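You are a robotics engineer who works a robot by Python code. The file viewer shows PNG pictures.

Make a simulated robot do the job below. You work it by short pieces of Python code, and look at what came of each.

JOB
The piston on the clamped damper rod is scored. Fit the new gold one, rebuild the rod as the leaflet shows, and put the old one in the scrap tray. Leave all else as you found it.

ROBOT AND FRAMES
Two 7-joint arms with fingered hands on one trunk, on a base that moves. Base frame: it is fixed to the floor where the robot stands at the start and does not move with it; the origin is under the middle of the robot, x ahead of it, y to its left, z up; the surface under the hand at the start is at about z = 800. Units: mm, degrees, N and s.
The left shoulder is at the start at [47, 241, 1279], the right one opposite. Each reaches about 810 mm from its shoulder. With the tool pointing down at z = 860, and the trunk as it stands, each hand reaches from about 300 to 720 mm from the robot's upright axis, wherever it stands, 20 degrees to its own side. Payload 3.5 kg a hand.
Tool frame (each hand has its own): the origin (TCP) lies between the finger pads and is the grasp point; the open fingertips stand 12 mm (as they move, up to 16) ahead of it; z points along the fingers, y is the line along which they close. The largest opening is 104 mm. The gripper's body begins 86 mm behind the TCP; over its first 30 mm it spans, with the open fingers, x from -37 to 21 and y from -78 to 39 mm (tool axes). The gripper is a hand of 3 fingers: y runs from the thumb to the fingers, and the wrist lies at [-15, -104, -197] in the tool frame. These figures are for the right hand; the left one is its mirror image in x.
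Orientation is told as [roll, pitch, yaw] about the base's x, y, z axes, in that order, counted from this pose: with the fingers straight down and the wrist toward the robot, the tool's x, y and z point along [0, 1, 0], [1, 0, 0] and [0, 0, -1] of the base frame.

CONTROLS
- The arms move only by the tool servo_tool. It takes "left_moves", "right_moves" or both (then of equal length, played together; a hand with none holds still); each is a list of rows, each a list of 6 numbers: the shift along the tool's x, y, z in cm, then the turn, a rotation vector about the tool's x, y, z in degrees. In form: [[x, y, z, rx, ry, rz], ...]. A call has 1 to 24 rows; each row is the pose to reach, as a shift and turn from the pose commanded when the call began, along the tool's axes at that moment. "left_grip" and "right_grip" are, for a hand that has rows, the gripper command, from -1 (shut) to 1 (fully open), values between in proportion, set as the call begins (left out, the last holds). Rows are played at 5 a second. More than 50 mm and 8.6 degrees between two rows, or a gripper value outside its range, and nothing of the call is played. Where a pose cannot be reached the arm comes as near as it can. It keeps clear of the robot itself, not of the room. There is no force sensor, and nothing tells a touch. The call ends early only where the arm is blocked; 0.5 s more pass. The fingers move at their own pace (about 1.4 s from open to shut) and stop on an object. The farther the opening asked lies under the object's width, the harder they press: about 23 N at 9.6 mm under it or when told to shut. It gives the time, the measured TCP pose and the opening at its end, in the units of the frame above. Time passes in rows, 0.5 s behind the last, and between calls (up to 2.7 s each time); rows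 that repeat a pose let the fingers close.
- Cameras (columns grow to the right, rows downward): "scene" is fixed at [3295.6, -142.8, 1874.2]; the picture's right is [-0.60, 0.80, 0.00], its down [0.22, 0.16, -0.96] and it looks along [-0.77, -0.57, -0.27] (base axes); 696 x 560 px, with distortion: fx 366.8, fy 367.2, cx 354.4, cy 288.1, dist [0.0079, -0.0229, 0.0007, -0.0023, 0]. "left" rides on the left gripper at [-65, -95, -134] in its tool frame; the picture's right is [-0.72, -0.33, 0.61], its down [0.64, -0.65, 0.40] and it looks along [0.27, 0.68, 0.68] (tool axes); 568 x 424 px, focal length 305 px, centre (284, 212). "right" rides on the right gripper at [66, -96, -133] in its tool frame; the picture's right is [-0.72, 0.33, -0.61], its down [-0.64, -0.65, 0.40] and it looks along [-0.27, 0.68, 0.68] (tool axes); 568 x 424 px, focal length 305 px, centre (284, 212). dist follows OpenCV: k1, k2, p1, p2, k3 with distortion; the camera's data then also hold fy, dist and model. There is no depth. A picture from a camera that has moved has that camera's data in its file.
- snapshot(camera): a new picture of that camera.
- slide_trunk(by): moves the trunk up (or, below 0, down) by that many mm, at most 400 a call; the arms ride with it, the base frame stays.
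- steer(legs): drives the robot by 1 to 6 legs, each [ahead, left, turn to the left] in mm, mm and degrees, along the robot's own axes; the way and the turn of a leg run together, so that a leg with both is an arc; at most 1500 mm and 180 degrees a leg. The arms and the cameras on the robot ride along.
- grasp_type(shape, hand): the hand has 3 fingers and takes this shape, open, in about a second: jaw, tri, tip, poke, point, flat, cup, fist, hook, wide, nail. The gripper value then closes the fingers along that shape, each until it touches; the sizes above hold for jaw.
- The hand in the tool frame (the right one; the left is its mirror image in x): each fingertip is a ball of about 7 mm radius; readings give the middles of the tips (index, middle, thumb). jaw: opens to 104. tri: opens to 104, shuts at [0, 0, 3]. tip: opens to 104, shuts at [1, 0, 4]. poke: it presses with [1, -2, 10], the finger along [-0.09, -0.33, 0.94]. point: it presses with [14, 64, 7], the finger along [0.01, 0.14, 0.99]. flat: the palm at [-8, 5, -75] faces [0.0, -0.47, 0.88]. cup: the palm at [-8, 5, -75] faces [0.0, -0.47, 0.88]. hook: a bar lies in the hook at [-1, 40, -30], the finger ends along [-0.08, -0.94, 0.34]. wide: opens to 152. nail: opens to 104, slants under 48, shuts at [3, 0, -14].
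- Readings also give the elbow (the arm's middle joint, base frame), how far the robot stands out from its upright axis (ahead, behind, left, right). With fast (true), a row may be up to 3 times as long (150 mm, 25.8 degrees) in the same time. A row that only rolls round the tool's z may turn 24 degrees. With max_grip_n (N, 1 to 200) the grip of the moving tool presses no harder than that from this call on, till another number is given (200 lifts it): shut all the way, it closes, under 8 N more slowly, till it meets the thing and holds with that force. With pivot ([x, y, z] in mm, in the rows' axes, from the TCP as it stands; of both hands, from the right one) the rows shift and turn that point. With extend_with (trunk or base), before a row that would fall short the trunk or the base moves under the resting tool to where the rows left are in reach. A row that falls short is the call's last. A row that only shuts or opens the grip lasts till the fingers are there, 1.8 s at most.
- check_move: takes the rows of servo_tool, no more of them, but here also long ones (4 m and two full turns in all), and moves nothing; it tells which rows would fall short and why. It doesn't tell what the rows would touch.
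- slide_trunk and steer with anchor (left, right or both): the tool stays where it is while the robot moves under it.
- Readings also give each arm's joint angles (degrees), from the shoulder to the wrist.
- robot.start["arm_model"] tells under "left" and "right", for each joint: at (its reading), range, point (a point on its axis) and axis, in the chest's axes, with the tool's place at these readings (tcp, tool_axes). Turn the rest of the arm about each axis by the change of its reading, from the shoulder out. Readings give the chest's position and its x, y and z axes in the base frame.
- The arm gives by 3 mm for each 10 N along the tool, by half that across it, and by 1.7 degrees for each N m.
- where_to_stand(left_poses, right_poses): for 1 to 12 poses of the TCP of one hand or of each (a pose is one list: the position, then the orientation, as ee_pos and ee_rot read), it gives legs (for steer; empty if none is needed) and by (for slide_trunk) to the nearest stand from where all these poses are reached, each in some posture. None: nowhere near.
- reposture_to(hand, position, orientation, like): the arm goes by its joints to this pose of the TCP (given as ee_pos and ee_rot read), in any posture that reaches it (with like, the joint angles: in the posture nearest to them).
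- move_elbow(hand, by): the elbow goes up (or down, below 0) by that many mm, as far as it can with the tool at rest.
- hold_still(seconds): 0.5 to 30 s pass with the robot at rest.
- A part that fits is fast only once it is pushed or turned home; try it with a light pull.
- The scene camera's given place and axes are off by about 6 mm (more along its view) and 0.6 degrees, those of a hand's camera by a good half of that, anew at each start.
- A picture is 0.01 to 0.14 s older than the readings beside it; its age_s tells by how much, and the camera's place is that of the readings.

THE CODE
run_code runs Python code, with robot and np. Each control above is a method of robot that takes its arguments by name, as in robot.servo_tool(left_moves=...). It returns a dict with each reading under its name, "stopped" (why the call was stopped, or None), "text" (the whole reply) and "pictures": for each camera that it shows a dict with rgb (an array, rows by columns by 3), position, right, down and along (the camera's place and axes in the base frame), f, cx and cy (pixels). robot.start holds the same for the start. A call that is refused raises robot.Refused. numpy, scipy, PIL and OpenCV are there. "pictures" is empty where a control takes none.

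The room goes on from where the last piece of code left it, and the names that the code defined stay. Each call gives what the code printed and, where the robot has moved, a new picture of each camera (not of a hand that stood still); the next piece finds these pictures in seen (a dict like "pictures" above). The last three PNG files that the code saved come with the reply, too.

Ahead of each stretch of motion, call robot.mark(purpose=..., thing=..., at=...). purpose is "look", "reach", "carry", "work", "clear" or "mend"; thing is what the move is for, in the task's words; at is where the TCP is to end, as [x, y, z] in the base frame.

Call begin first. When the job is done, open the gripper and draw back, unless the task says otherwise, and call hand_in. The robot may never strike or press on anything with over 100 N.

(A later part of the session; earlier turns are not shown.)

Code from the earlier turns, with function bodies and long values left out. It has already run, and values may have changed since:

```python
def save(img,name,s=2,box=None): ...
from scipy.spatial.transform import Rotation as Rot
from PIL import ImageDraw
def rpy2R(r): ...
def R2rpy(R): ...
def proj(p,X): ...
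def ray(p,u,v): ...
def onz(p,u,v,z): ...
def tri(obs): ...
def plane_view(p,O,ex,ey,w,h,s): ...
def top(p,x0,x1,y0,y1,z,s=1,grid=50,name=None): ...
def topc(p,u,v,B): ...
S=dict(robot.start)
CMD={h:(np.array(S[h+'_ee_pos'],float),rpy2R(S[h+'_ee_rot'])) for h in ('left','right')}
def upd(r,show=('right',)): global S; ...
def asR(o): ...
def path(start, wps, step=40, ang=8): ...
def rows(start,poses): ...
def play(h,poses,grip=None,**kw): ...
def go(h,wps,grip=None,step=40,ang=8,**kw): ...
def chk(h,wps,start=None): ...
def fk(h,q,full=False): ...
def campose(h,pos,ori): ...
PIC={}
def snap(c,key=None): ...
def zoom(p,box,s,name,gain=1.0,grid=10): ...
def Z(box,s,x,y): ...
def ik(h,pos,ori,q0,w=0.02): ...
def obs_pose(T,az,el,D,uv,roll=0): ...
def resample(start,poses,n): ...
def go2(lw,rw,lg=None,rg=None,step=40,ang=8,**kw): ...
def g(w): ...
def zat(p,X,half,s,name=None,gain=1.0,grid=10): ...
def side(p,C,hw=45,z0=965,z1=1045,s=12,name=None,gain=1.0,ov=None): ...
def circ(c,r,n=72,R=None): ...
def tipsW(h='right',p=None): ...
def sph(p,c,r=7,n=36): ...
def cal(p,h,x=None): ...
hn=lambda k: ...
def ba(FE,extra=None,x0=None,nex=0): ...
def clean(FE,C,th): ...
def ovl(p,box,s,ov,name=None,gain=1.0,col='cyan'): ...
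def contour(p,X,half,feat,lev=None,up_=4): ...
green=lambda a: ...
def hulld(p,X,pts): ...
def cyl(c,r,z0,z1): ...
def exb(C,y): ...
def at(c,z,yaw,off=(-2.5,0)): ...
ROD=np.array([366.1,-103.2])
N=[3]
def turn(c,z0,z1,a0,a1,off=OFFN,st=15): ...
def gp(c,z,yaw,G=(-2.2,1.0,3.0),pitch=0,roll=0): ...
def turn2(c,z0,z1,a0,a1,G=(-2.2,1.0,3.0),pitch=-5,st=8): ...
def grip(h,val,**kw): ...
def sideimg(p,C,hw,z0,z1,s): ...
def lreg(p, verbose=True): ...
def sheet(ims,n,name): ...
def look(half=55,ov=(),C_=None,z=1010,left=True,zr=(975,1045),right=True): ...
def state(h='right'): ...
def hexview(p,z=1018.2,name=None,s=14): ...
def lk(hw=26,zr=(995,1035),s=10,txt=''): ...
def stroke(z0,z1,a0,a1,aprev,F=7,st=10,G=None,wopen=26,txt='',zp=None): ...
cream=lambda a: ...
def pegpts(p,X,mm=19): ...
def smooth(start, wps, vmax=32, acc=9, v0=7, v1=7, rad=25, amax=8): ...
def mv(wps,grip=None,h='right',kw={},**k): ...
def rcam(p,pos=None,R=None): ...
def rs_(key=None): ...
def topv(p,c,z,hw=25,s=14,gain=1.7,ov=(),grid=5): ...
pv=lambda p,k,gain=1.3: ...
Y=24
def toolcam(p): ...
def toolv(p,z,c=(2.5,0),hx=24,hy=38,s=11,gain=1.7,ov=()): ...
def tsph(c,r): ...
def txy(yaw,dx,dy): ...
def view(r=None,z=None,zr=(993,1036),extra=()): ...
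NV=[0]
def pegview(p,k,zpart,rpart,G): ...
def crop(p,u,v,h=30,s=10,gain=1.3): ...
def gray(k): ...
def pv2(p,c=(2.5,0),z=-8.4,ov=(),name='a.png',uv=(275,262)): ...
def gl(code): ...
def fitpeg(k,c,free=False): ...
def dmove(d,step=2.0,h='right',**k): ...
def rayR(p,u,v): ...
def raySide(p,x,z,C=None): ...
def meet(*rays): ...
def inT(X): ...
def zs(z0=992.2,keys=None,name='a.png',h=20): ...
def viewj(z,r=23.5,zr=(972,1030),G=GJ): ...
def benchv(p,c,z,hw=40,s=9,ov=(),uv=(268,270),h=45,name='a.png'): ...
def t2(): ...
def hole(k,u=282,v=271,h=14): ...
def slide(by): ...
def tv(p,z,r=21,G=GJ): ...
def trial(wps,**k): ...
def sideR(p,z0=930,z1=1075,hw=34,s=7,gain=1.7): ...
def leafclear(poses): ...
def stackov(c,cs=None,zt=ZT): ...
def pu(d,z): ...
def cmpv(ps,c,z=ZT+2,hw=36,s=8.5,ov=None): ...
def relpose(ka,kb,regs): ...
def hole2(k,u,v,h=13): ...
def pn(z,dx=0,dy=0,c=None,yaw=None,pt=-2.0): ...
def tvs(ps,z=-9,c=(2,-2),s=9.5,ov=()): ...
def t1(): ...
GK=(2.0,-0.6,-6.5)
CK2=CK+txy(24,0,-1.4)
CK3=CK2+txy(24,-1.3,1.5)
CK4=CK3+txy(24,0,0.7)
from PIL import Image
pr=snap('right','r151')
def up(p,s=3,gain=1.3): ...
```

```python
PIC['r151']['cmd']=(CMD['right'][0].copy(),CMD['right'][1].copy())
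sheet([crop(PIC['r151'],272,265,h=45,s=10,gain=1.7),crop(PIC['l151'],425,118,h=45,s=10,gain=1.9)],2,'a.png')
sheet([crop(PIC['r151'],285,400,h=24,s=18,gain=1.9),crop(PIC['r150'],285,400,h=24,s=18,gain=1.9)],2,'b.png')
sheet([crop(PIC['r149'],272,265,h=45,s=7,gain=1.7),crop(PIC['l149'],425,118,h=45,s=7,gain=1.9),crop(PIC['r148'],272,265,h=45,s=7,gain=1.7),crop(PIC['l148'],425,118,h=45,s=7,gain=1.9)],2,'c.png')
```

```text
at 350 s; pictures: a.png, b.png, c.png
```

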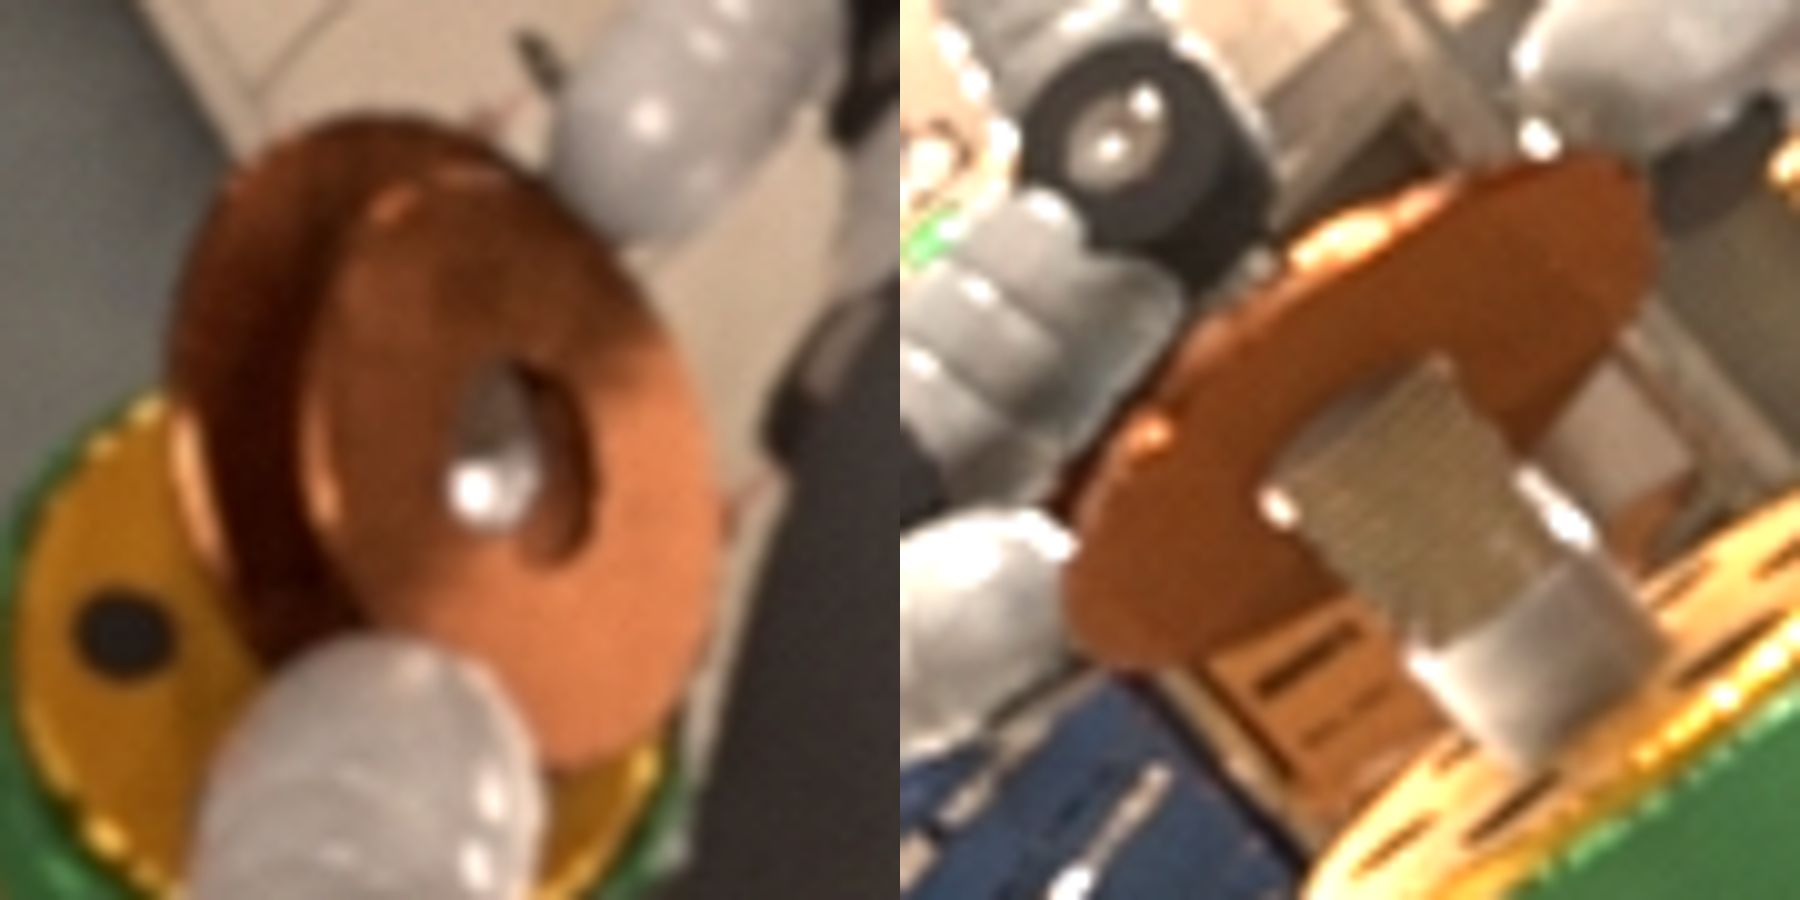

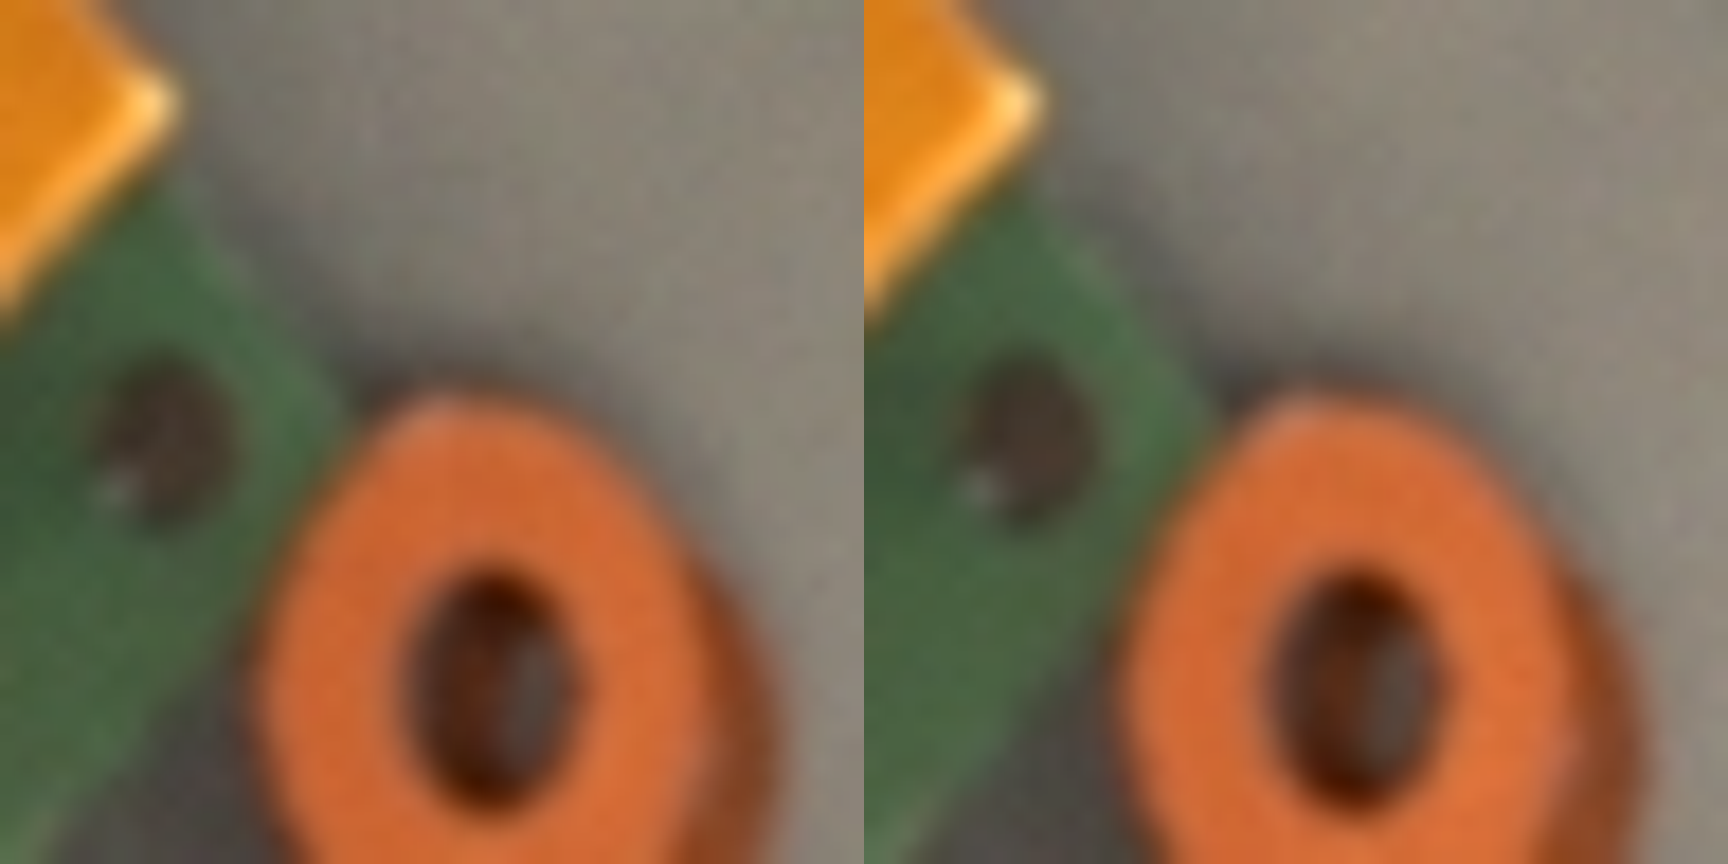

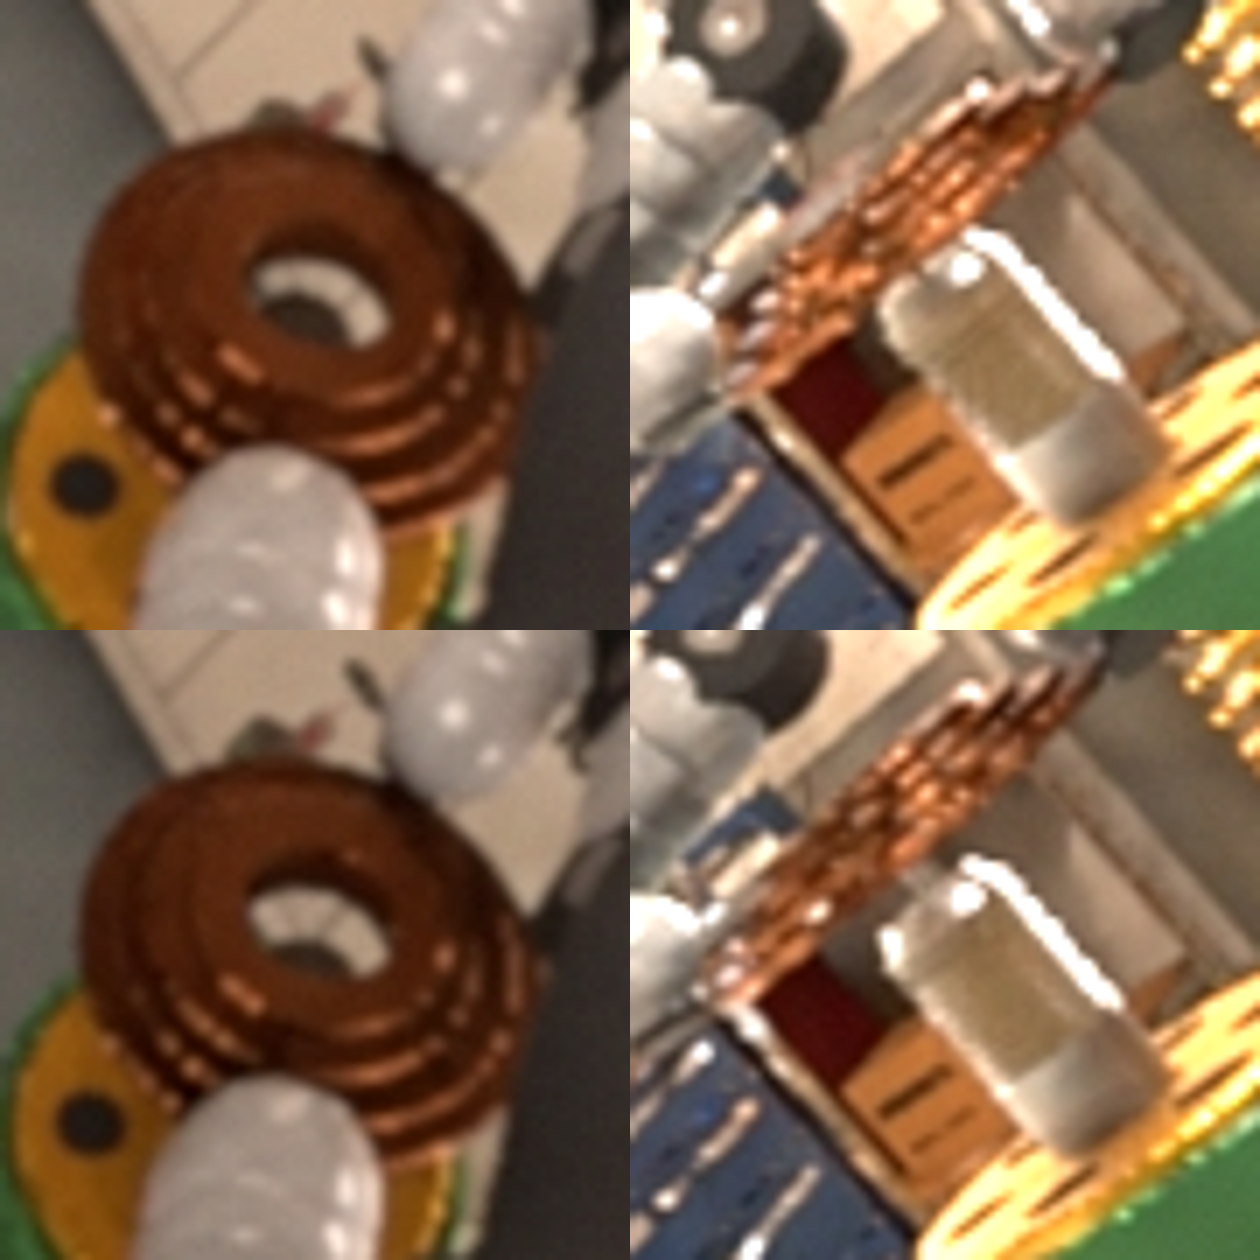

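```python
from scipy.optimize import least_squares
def discpts(x,r,h=0,n=360):
    Rm=Rot.from_rotvec(np.radians([x[3],x[4],0])).as_matrix(); a=np.linspace(0,2*np.pi,n,endpoint=False)
    return np.array(x[:3])+np.stack([r*np.cos(a),r*np.sin(a),h+0*a],1)@Rm.T
def fitdisc(obs,x0):
    # obs: list of (cam, pts, r, h)
    def res(x):
        o=[]
        for cam,pts,r,h in obs:
            uv,_=proj(cam,discpts(x,r,h,1440)); 
            for q in pts: o.append(np.min(np.linalg.norm(uv-np.array(q),axis=1)))
        return np.array(o)
    s=least_squares(res,x0,diff_step=None,x_scale=[1,1,1,3,3],jac=lambda x:np.stack([(res(x+np.eye(5)[i]*0.15)-res(x-np.eye(5)[i]*0.15))/0.3 for i in range(5)],1))
    return s.x,np.sqrt(np.mean(s.fun**2))
def ovcrop(cam,u,v,h,s,gain,curves):
    im=crop(cam,u,v,h=h,s=s,gain=gain); d=ImageDraw.Draw(im)
    for X,col in curves:
        uv,_=proj(cam,X)
        for a,b in uv:
            a=(a+0.5-(u-h))*s; b=(b+0.5-(v-h))*s; d.ellipse([a-1,b-1,a+1,b+1],fill=col)
    return im
def t1():
    pl=lreg(PIC['l151'],True)
    L=lambda pts:[(380+(X-900)/10-0.5,73+Y_/10-0.5) for X,Y_ in pts]
    Rr=lambda pts:[(227+X/10-0.5,220+Y_/10-0.5) for X,Y_ in pts]
    pb=L([(1065,590),(1085,650),(1130,668),(1200,655),(1290,625),(1530,440),(1600,350),(1655,260),(1650,190),(1520,175),(1400,230),(1290,295),(1200,380),(1110,495)])
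    x,e=fitdisc([(pl,pb,19.8,-1)],np.array([367,-103,1024,20,10.])); print('left only',x.round(1),e)
    pr=rcam(PIC['r151'],np.array(S['right_ee_pos']),rpy2R(S['right_ee_rot']))
    p40=Rr([(215,190),(280,135),(360,115),(450,122),(520,155)]); p40b=Rr([(168,400),(175,470),(205,560),(250,650)])
    p34=Rr([(360,205),(440,165),(520,175),(600,240),(670,340),(710,450),(722,550),(705,650),(660,735),(580,770)]); p34b=Rr([(303,420),(330,560),(370,630)])
    x2,e=fitdisc([(pr,p34,17,1),(pr,p34b,17,-1)],np.array([367,-103,1026,20,10.])); print('34',x2.round(1),e)
    x3,e=fitdisc([(pr,p40,20,1),(pr,p40b,20,-1),(pl,pb,19.8,-1)],x); print('40 both',x3.round(1),e)
    rod=[(circ([ROD[0],ROD[1],1026.3],4.6),'lime'),(circ([ROD[0],ROD[1],1024],6),'lime'),(circ([ROD[0],ROD[1],999],21),'white')]
    cs=[(discpts(x3,20,1,90),'cyan'),(discpts(x3,20,-1,90),'blue'),(discpts(x3,6.15,1,40),'cyan'),(discpts(x3,6.15,-1,40),'blue'),(discpts(x2,17,1,90),'yellow'),(discpts(x2,6.15,1,40),'yellow')]+rod
    sheet([ovcrop(pr,272,265,45,10,1.7,cs),ovcrop(pl,425,118,45,10,1.9,cs)],2,'a.png')
t1()
```

```text
   left reg -0.5 -0.17 0.95
left only [ 365.7 -101.5 1023.7   28.1   10.7] 0.2731224083812496
34 [ 365.6 -107.4 1027.4   30.1   18.9] 0.35843659955122914
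40 both [ 366.1 -103.1 1023.4   27.8   11.8] 0.6484791181035973
at 350 s; pictures: a.png
```

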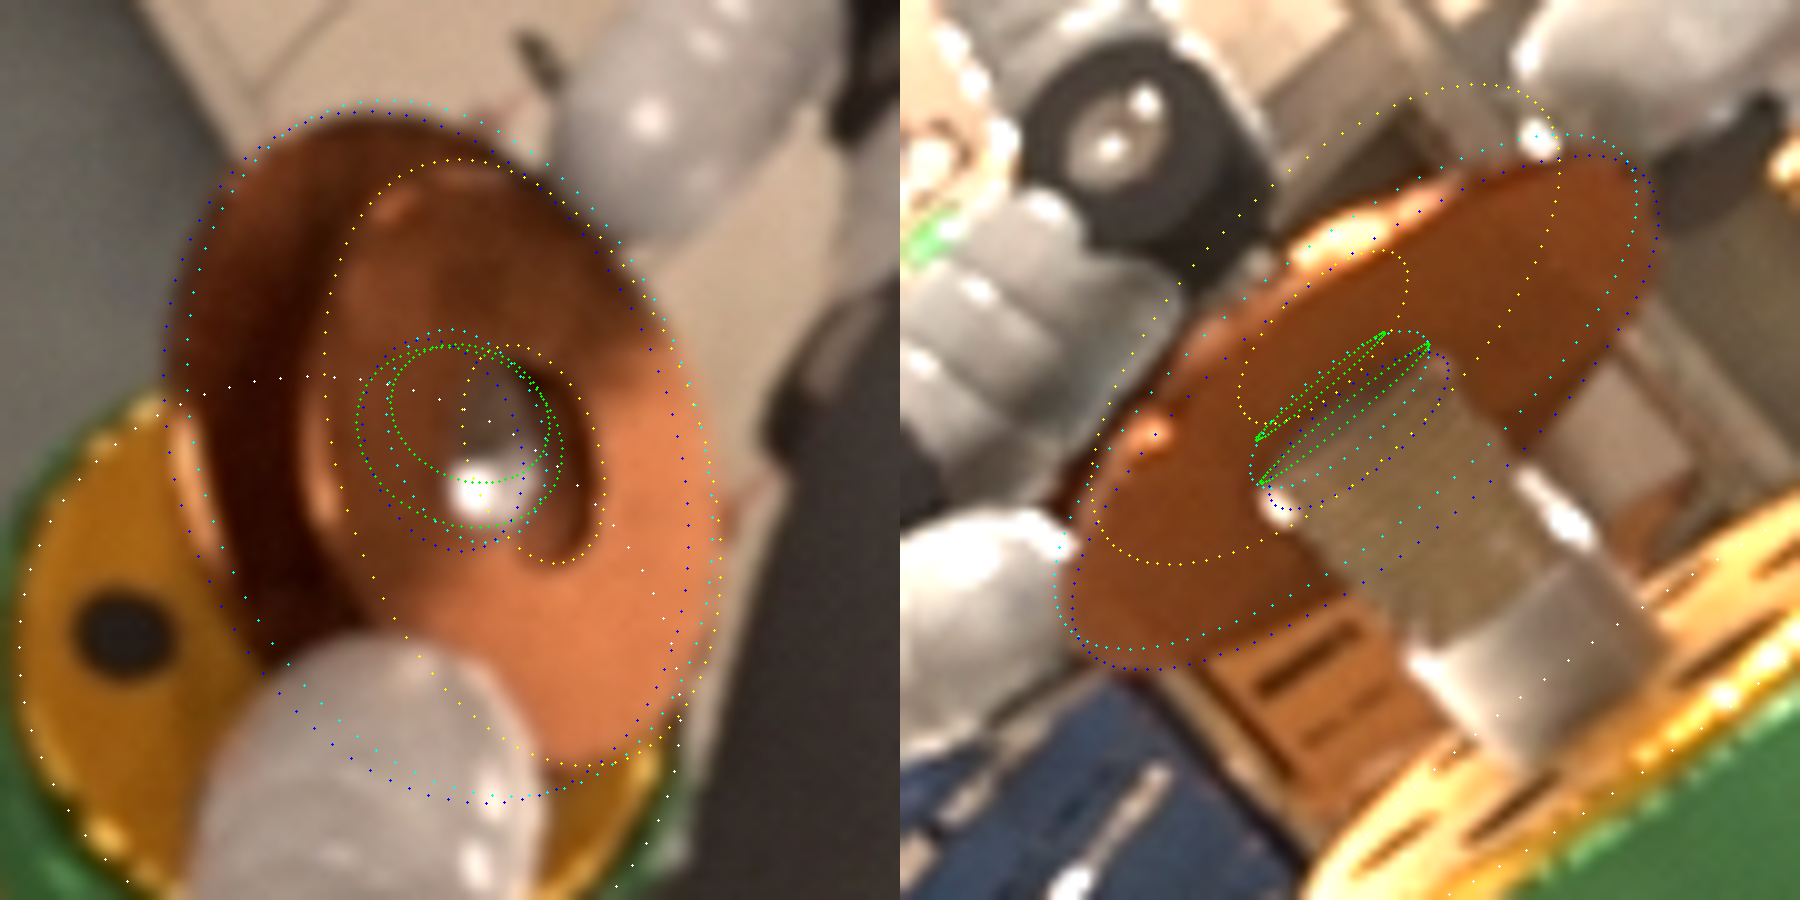

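```python
def t2():
    pl=lreg(PIC['l151'],False)
    pr=rcam(PIC['r151'],np.array(S['right_ee_pos']),rpy2R(S['right_ee_rot']))
    x=np.array([366.1,-103.1,1023.4,27.8,11.8]); Rm=Rot.from_rotvec(np.radians([x[3],x[4],0])).as_matrix()
    ex=Rm@np.r_[txy(24,0,1),0]; ey=Rm@np.r_[txy(24,1,0),0]; n=Rm[:,2]
    ims=[]
    for h in (1,3):
        s=15; O=x[:3]+n*h+ex*30+ey*30
        a=plane_view(pr,O,-ey,-ex,60,60,s); im=Image.fromarray(np.clip((a/255.)**0.7*330,0,255).astype('u1')); d=ImageDraw.Draw(im)
        for k in range(-25,30,5):
            d.text(((30-k)*s-5,2),str(k),fill='yellow'); d.text((2,(30-k)*s-5),str(k),fill='yellow')
            for m in range(-25,30,5): d.ellipse([(30-k)*s-1,(30-m)*s-1,(30-k)*s+1,(30-m)*s+1],fill='cyan')
        ims.append(im)
    sheet(ims,2,'a.png')
    sheet([side(pl,ROD,30,1000,1045,20,None,gain=2.0)],1,'b.png')
t2()
```

```text
at 350 s; pictures: a.png, b.png
```

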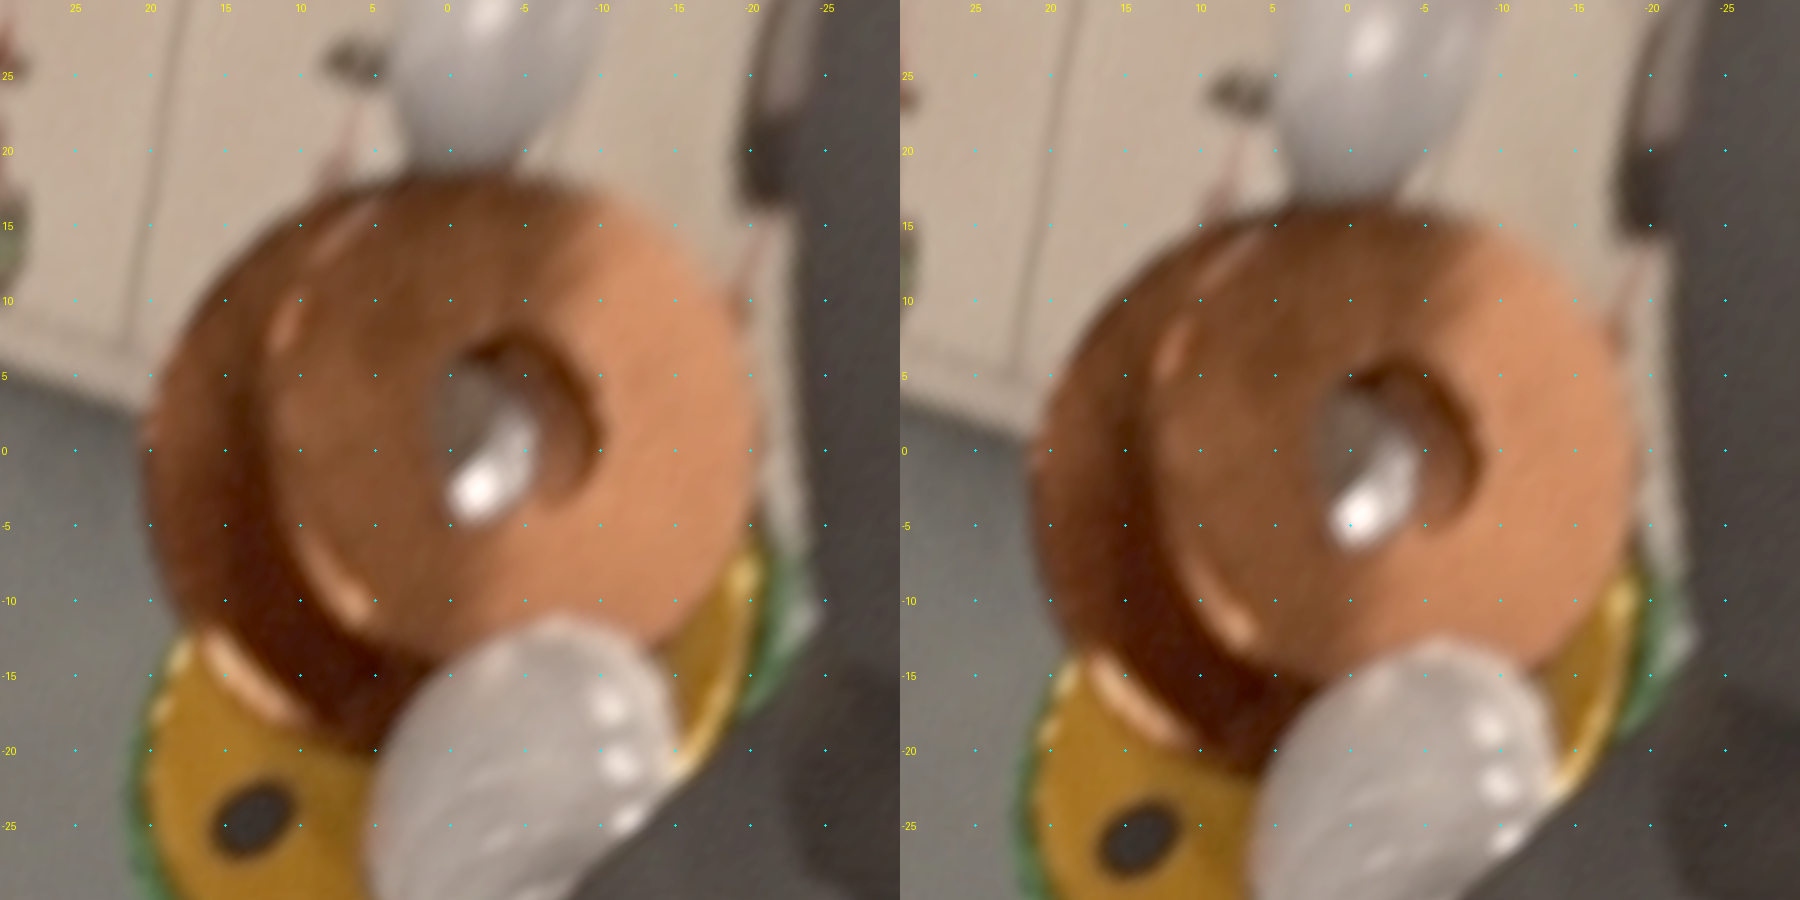

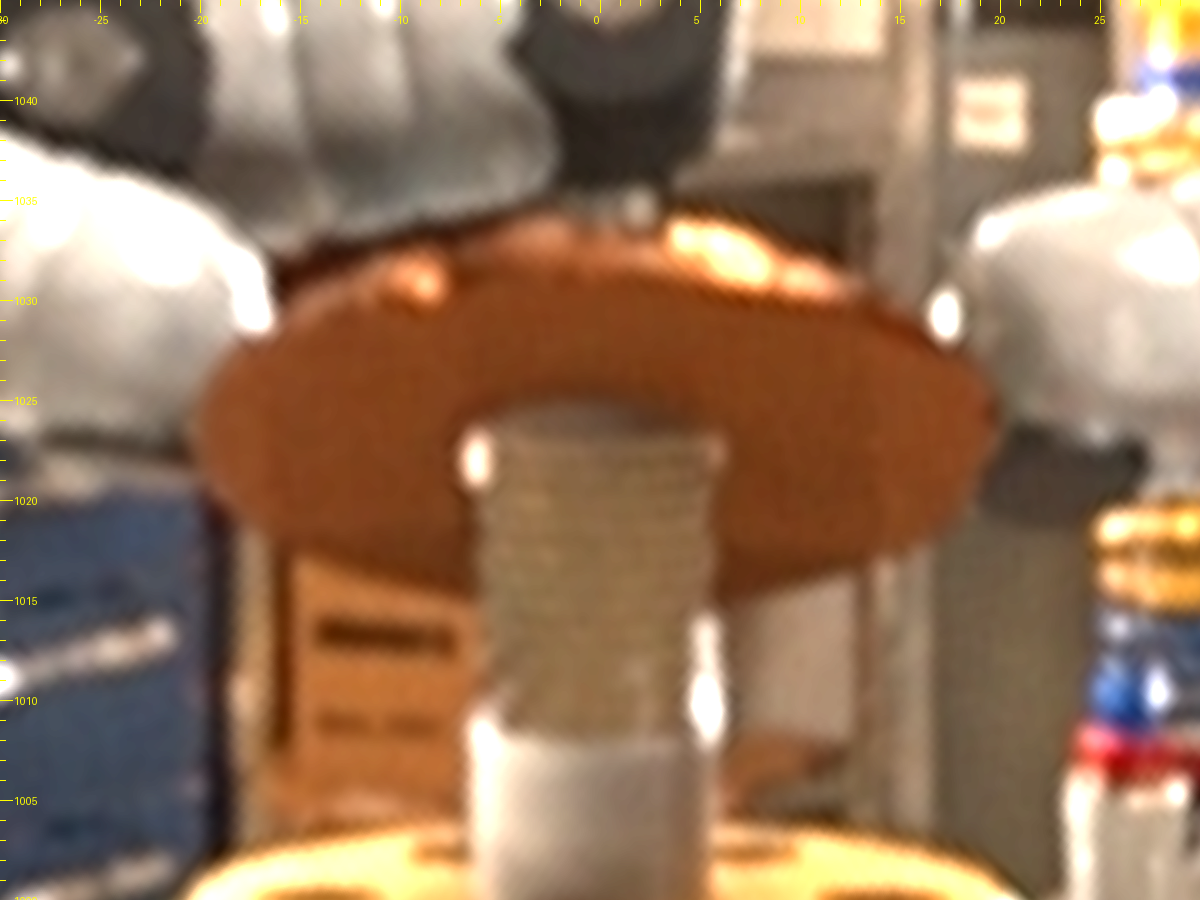

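```python
def t3():
    for i in range(138,152):
        p=PIC.get('r%d'%i)
        if p is None or 'cmd' not in p: continue
        c,R_=p['cmd']; n_=c+R_@np.array(GK); m=p['tcp']+p['R']@np.array(GK)
        rv=np.degrees(Rot.from_matrix(R_@rpy2R([0,0,24]).T).as_rotvec())
        print(i,'cmd nail',n_.round(1),'meas',m.round(1),'rot',rv.round(1),p['tips'][0],p['tips'][2])
t3()
sheet([crop(PIC['r%d'%i],272,265,h=45,s=5,gain=1.7) for i in range(140,148)],4,'a.png')
sheet([side(lreg(PIC[k],False),ROD,30,1015,1045,15,None,gain=1.6) for k in ('l147','l148','l149','l151')],2,'b.png')
print(robot.start['arm_model']['right'] if False else [ (j['range']) for j in robot.start['arm_model']['right']['joints']] if 'joints' in robot.start['arm_model']['right'] else robot.start['arm_model']['right'])
```

```text
138 cmd nail [ 455.9 -346.9  815.5] meas [ 455.7 -347.8  815.3] rot [  8.   -3.6 -68.7] [1.9, 24.7, -14.3] [1.0, -26.0, -15.0]
139 cmd nail [ 455.9 -346.9  820.1] meas [ 454.2 -348.8  819.2] rot [  8.   -3.6 -68.7] [0.3, 25.2, -13.0] [2.1, -27.1, -14.7]
140 cmd nail [ 456.3 -346.7  814.5] meas [ 455.6 -348.9  814.7] rot [  8.   -3.6 -68.7] [0.7, 28.1, -12.7] [1.8, -28.9, -15.6]
141 cmd nail [ 456.3 -346.7  814.5] meas [ 455.8 -349.3  814.8] rot [  8.   -3.6 -68.7] [1.3, 23.2, -14.6] [1.9, -26.5, -16.8]
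142 cmd nail [ 456.3 -346.7  819.7] meas [ 456.3 -347.7  818.2] rot [  8.   -3.6 -68.7] [2.2, 23.1, -14.5] [1.9, -26.5, -14.6]
143 cmd nail [ 456.8 -346.3  818.3] meas [ 455.5 -347.6  817. ] rot [  8.   -3.6 -68.7] [1.3, 24.9, -14.3] [2.1, -28.9, -15.3]
144 cmd nail [ 456.8 -346.3  818.3] meas [ 455.3 -347.4  817. ] rot [  8.   -3.6 -68.7] [2.4, 24.0, -13.7] [2.0, -24.2, -15.2]
145 cmd nail [ 456.8 -346.3  822.5] meas [ 455.6 -346.2  822.5] rot [  8.   -3.6 -68.7] [1.9, 25.0, -13.5] [2.0, -24.2, -15.2]
146 cmd nail [ 456.8 -346.3  837.1] meas [ 457.1 -346.3  836.2] rot [  8.   -3.6 -68.7] [1.9, 25.0, -13.5] [2.0, -24.2, -15.2]
147 cmd nail [ 367.2 -100.7 1034.5] meas [ 367.9 -102.1 1034.3] rot [8.1 1.4 0.1] [1.9, 25.0, -13.5] [2.0, -24.2, -15.2]
148 cmd nail [ 365.9 -101.2 1032. ] meas [ 364.7 -102.2 1031.6] rot [21.8  7.6  0.4] [1.9, 25.0, -13.5] [2.0, -24.2, -15.2]
149 cmd nail [ 367.8 -101.8 1030.3] meas [ 366.8 -103.7 1028.6] rot [23.4  7.6  0.6] [1.9, 25.0, -13.5] [2.0, -24.2, -15.2]
150 cmd nail [ 368.4 -101.5 1017. ] meas [ 368.2 -103.8 1020.5] rot [23.4  7.6  0.6] [0.9, 23.1, -14.1] [2.0, -24.2, -15.2]
151 cmd nail [ 368.4 -101.5 1017. ] meas [ 368.2 -103.8 1020.5] rot [23.4  7.6  0.6] [0.9, 23.1, -14.1] [2.0, -24.2, -15.2]
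{'at': [24.49, 81.98, 2.11, 125.18, 75.05, -82.48, 34.79], 'range': [[-66.0, 170.0], [-23.0, 147.0], [-147.0, 147.0], [2.0, 144.0], [-164.0, 164.0], [-115.0, 115.0], [-172.0, 172.0]], 'point': [[20.0, -173.5, 0.0], [20.0, -240.5, 0.0], [25.2, -330.1, -11.5], [63.1, -539.3, -25.4], [141.4, -512.2, 18.1], [273.5, -405.0, 101.2], [309.8, -405.0, 59.9]], 'axis': [[0.0, -1.0, 0.0], [-0.91, 0.0, -0.4146], [0.0578, -0.9902, -0.1269], [-0.4438, -0.1394, 0.8852], [0.6976, 0.5663, 0.4389], [0.429, -0.8208, 0.3772], [0.6603, -0.0001, -0.751]], 'slides': [False, False, False, False, False, False, False], 'tcp': [392.5, -389.9, -87.6], 'tool_axes': [[-0.0006, 1.0, -0.0007], [0.9972, 0.0007, 0.0753], [0.0753, -0.0006, -0.9972]]}
at 350 s; pictures: a.png, b.png
```

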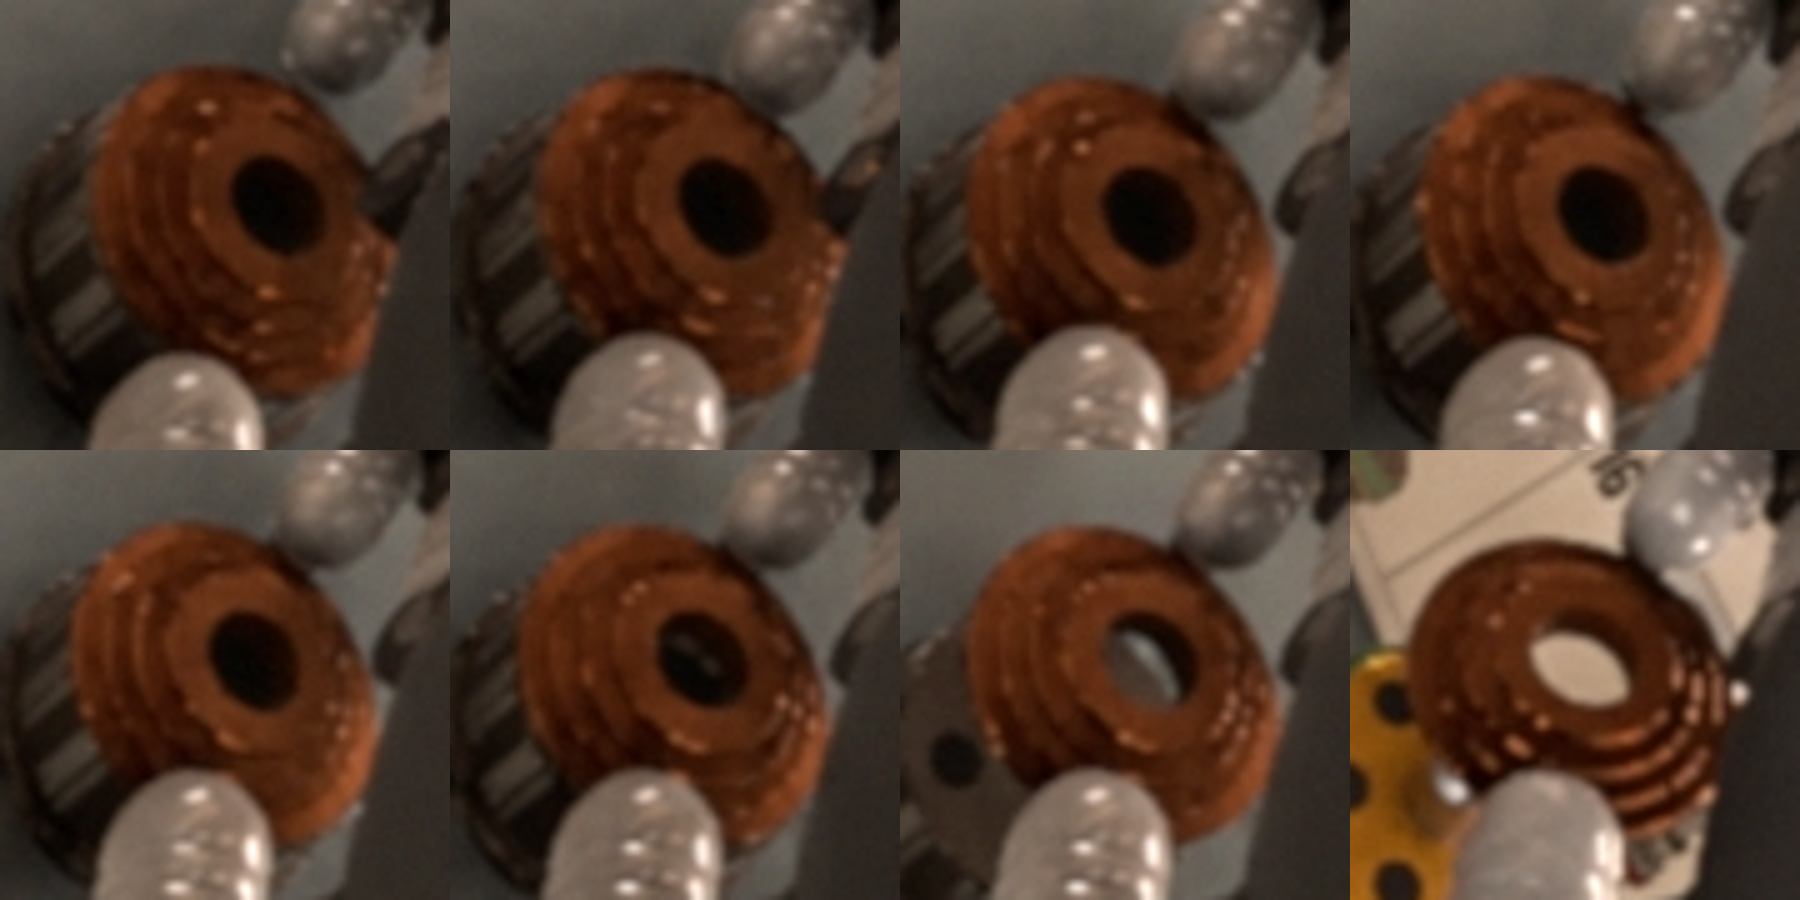

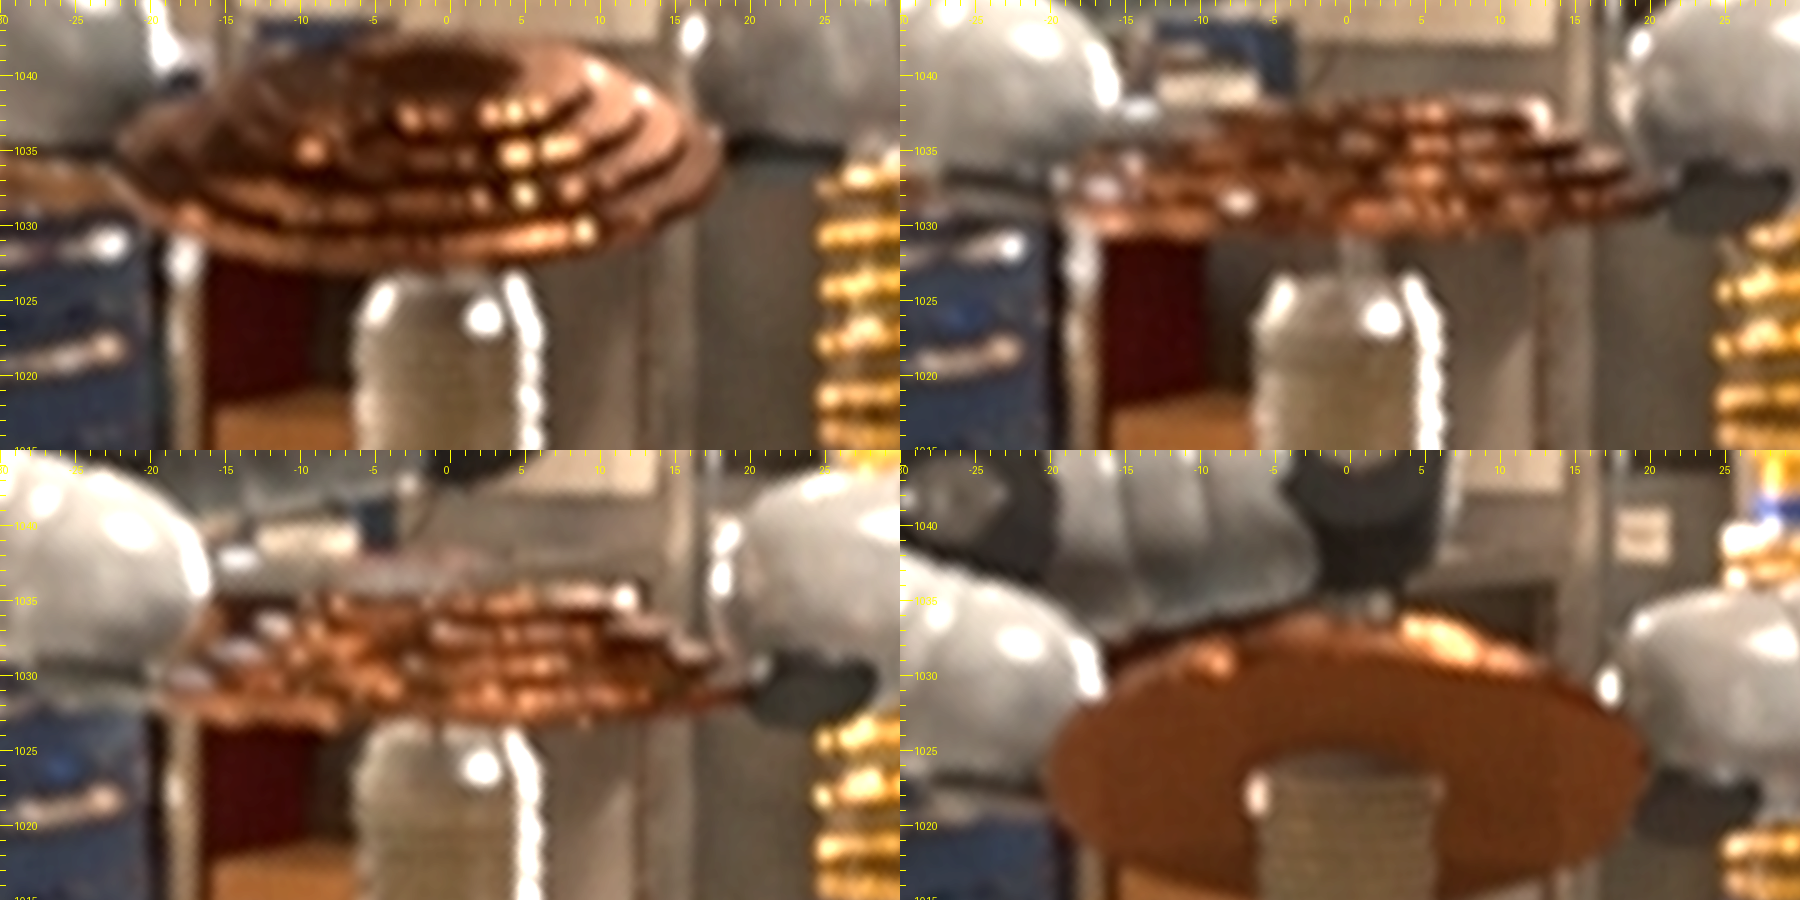

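```python
robot.mark(purpose='mend',thing='copper shims tilted on the rod tip',at=[368,-101,1019])
go('right',[(*gp(CK4,1023.0,Y,GK,-2.6,20),2,2)])
def vw2():
    pr=rs_(); pl=lreg(snap('left','l%d'%N[0]),False)
    NV[0]+=1
    sheet([side(pl,ROD,30,1005,1045,16,None,gain=1.8),crop(pr,272,265,h=45,s=7,gain=1.8)],2,'w%d.png'%(NV[0]%3)); print('   w',S['right_gripper_width'])
vw2()
```

```text
right t 350.6 stop None pos [368.3, -102.0, 1015.0] rot [20.0, -2.8, 24.1] w 33.0 q [74.8, 51.5, -114.2, 120.8, 17.9, -32.8, 90.0]
   err [-0.8 -1.2 -1.2] [ 0.1 -0.2  0.1]
pic r151
   w 33.0
at 351 s; pictures: scene, right, w0.png
```

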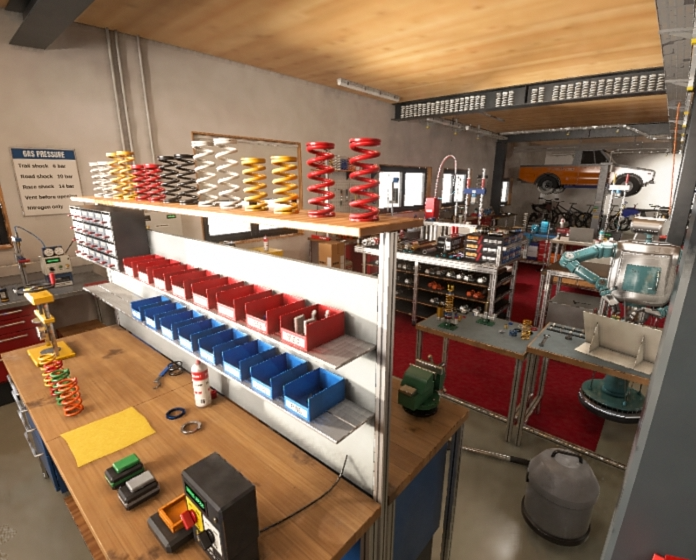

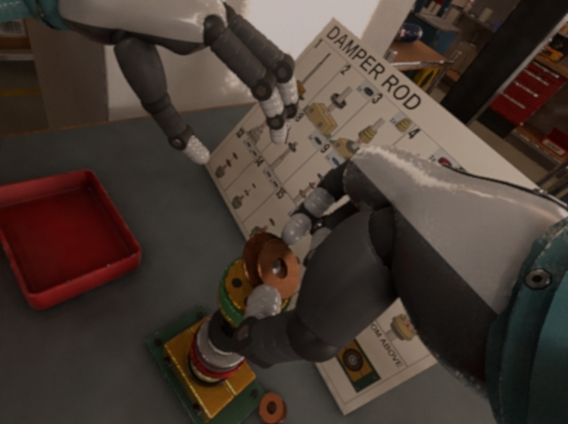

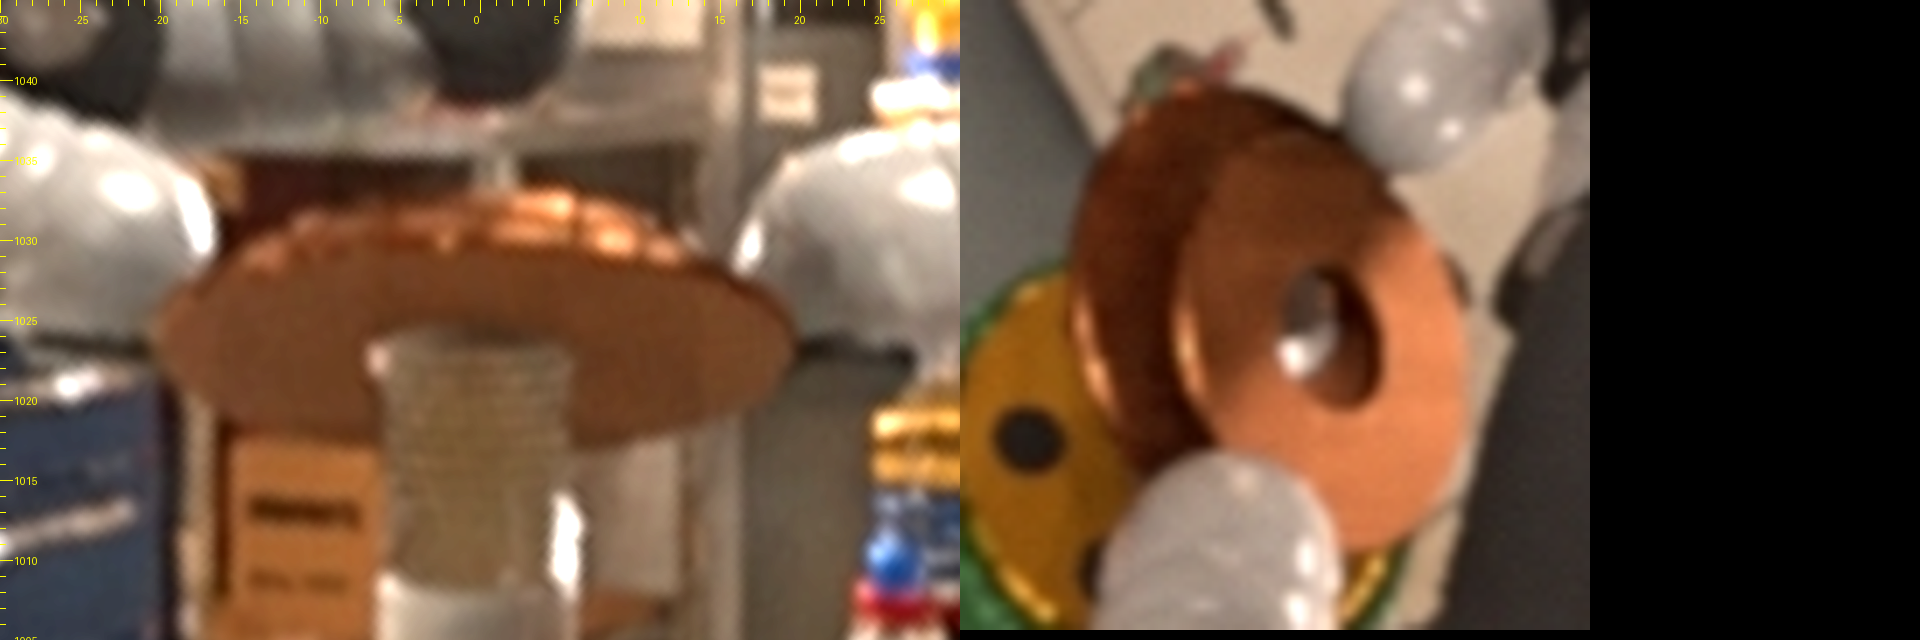

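```python
CK5=CK4+txy(24,0.5,0)
go('right',[(*gp(CK5,1025.8,Y,GK,-2.6,-1),2,5)])
vw2()
```

```text
right t 352.0 stop None pos [368.0, -103.0, 1019.4] rot [-0.9, -2.8, 24.1] w 32.6 q [76.8, 41.2, -115.0, 127.1, 16.0, -63.3, 87.0]
   err [-1.9 -0.4  0. ] [ 0.2 -0.1  0.1]
pic r152
   w 32.6
at 352 s; pictures: scene, right, w1.png
```

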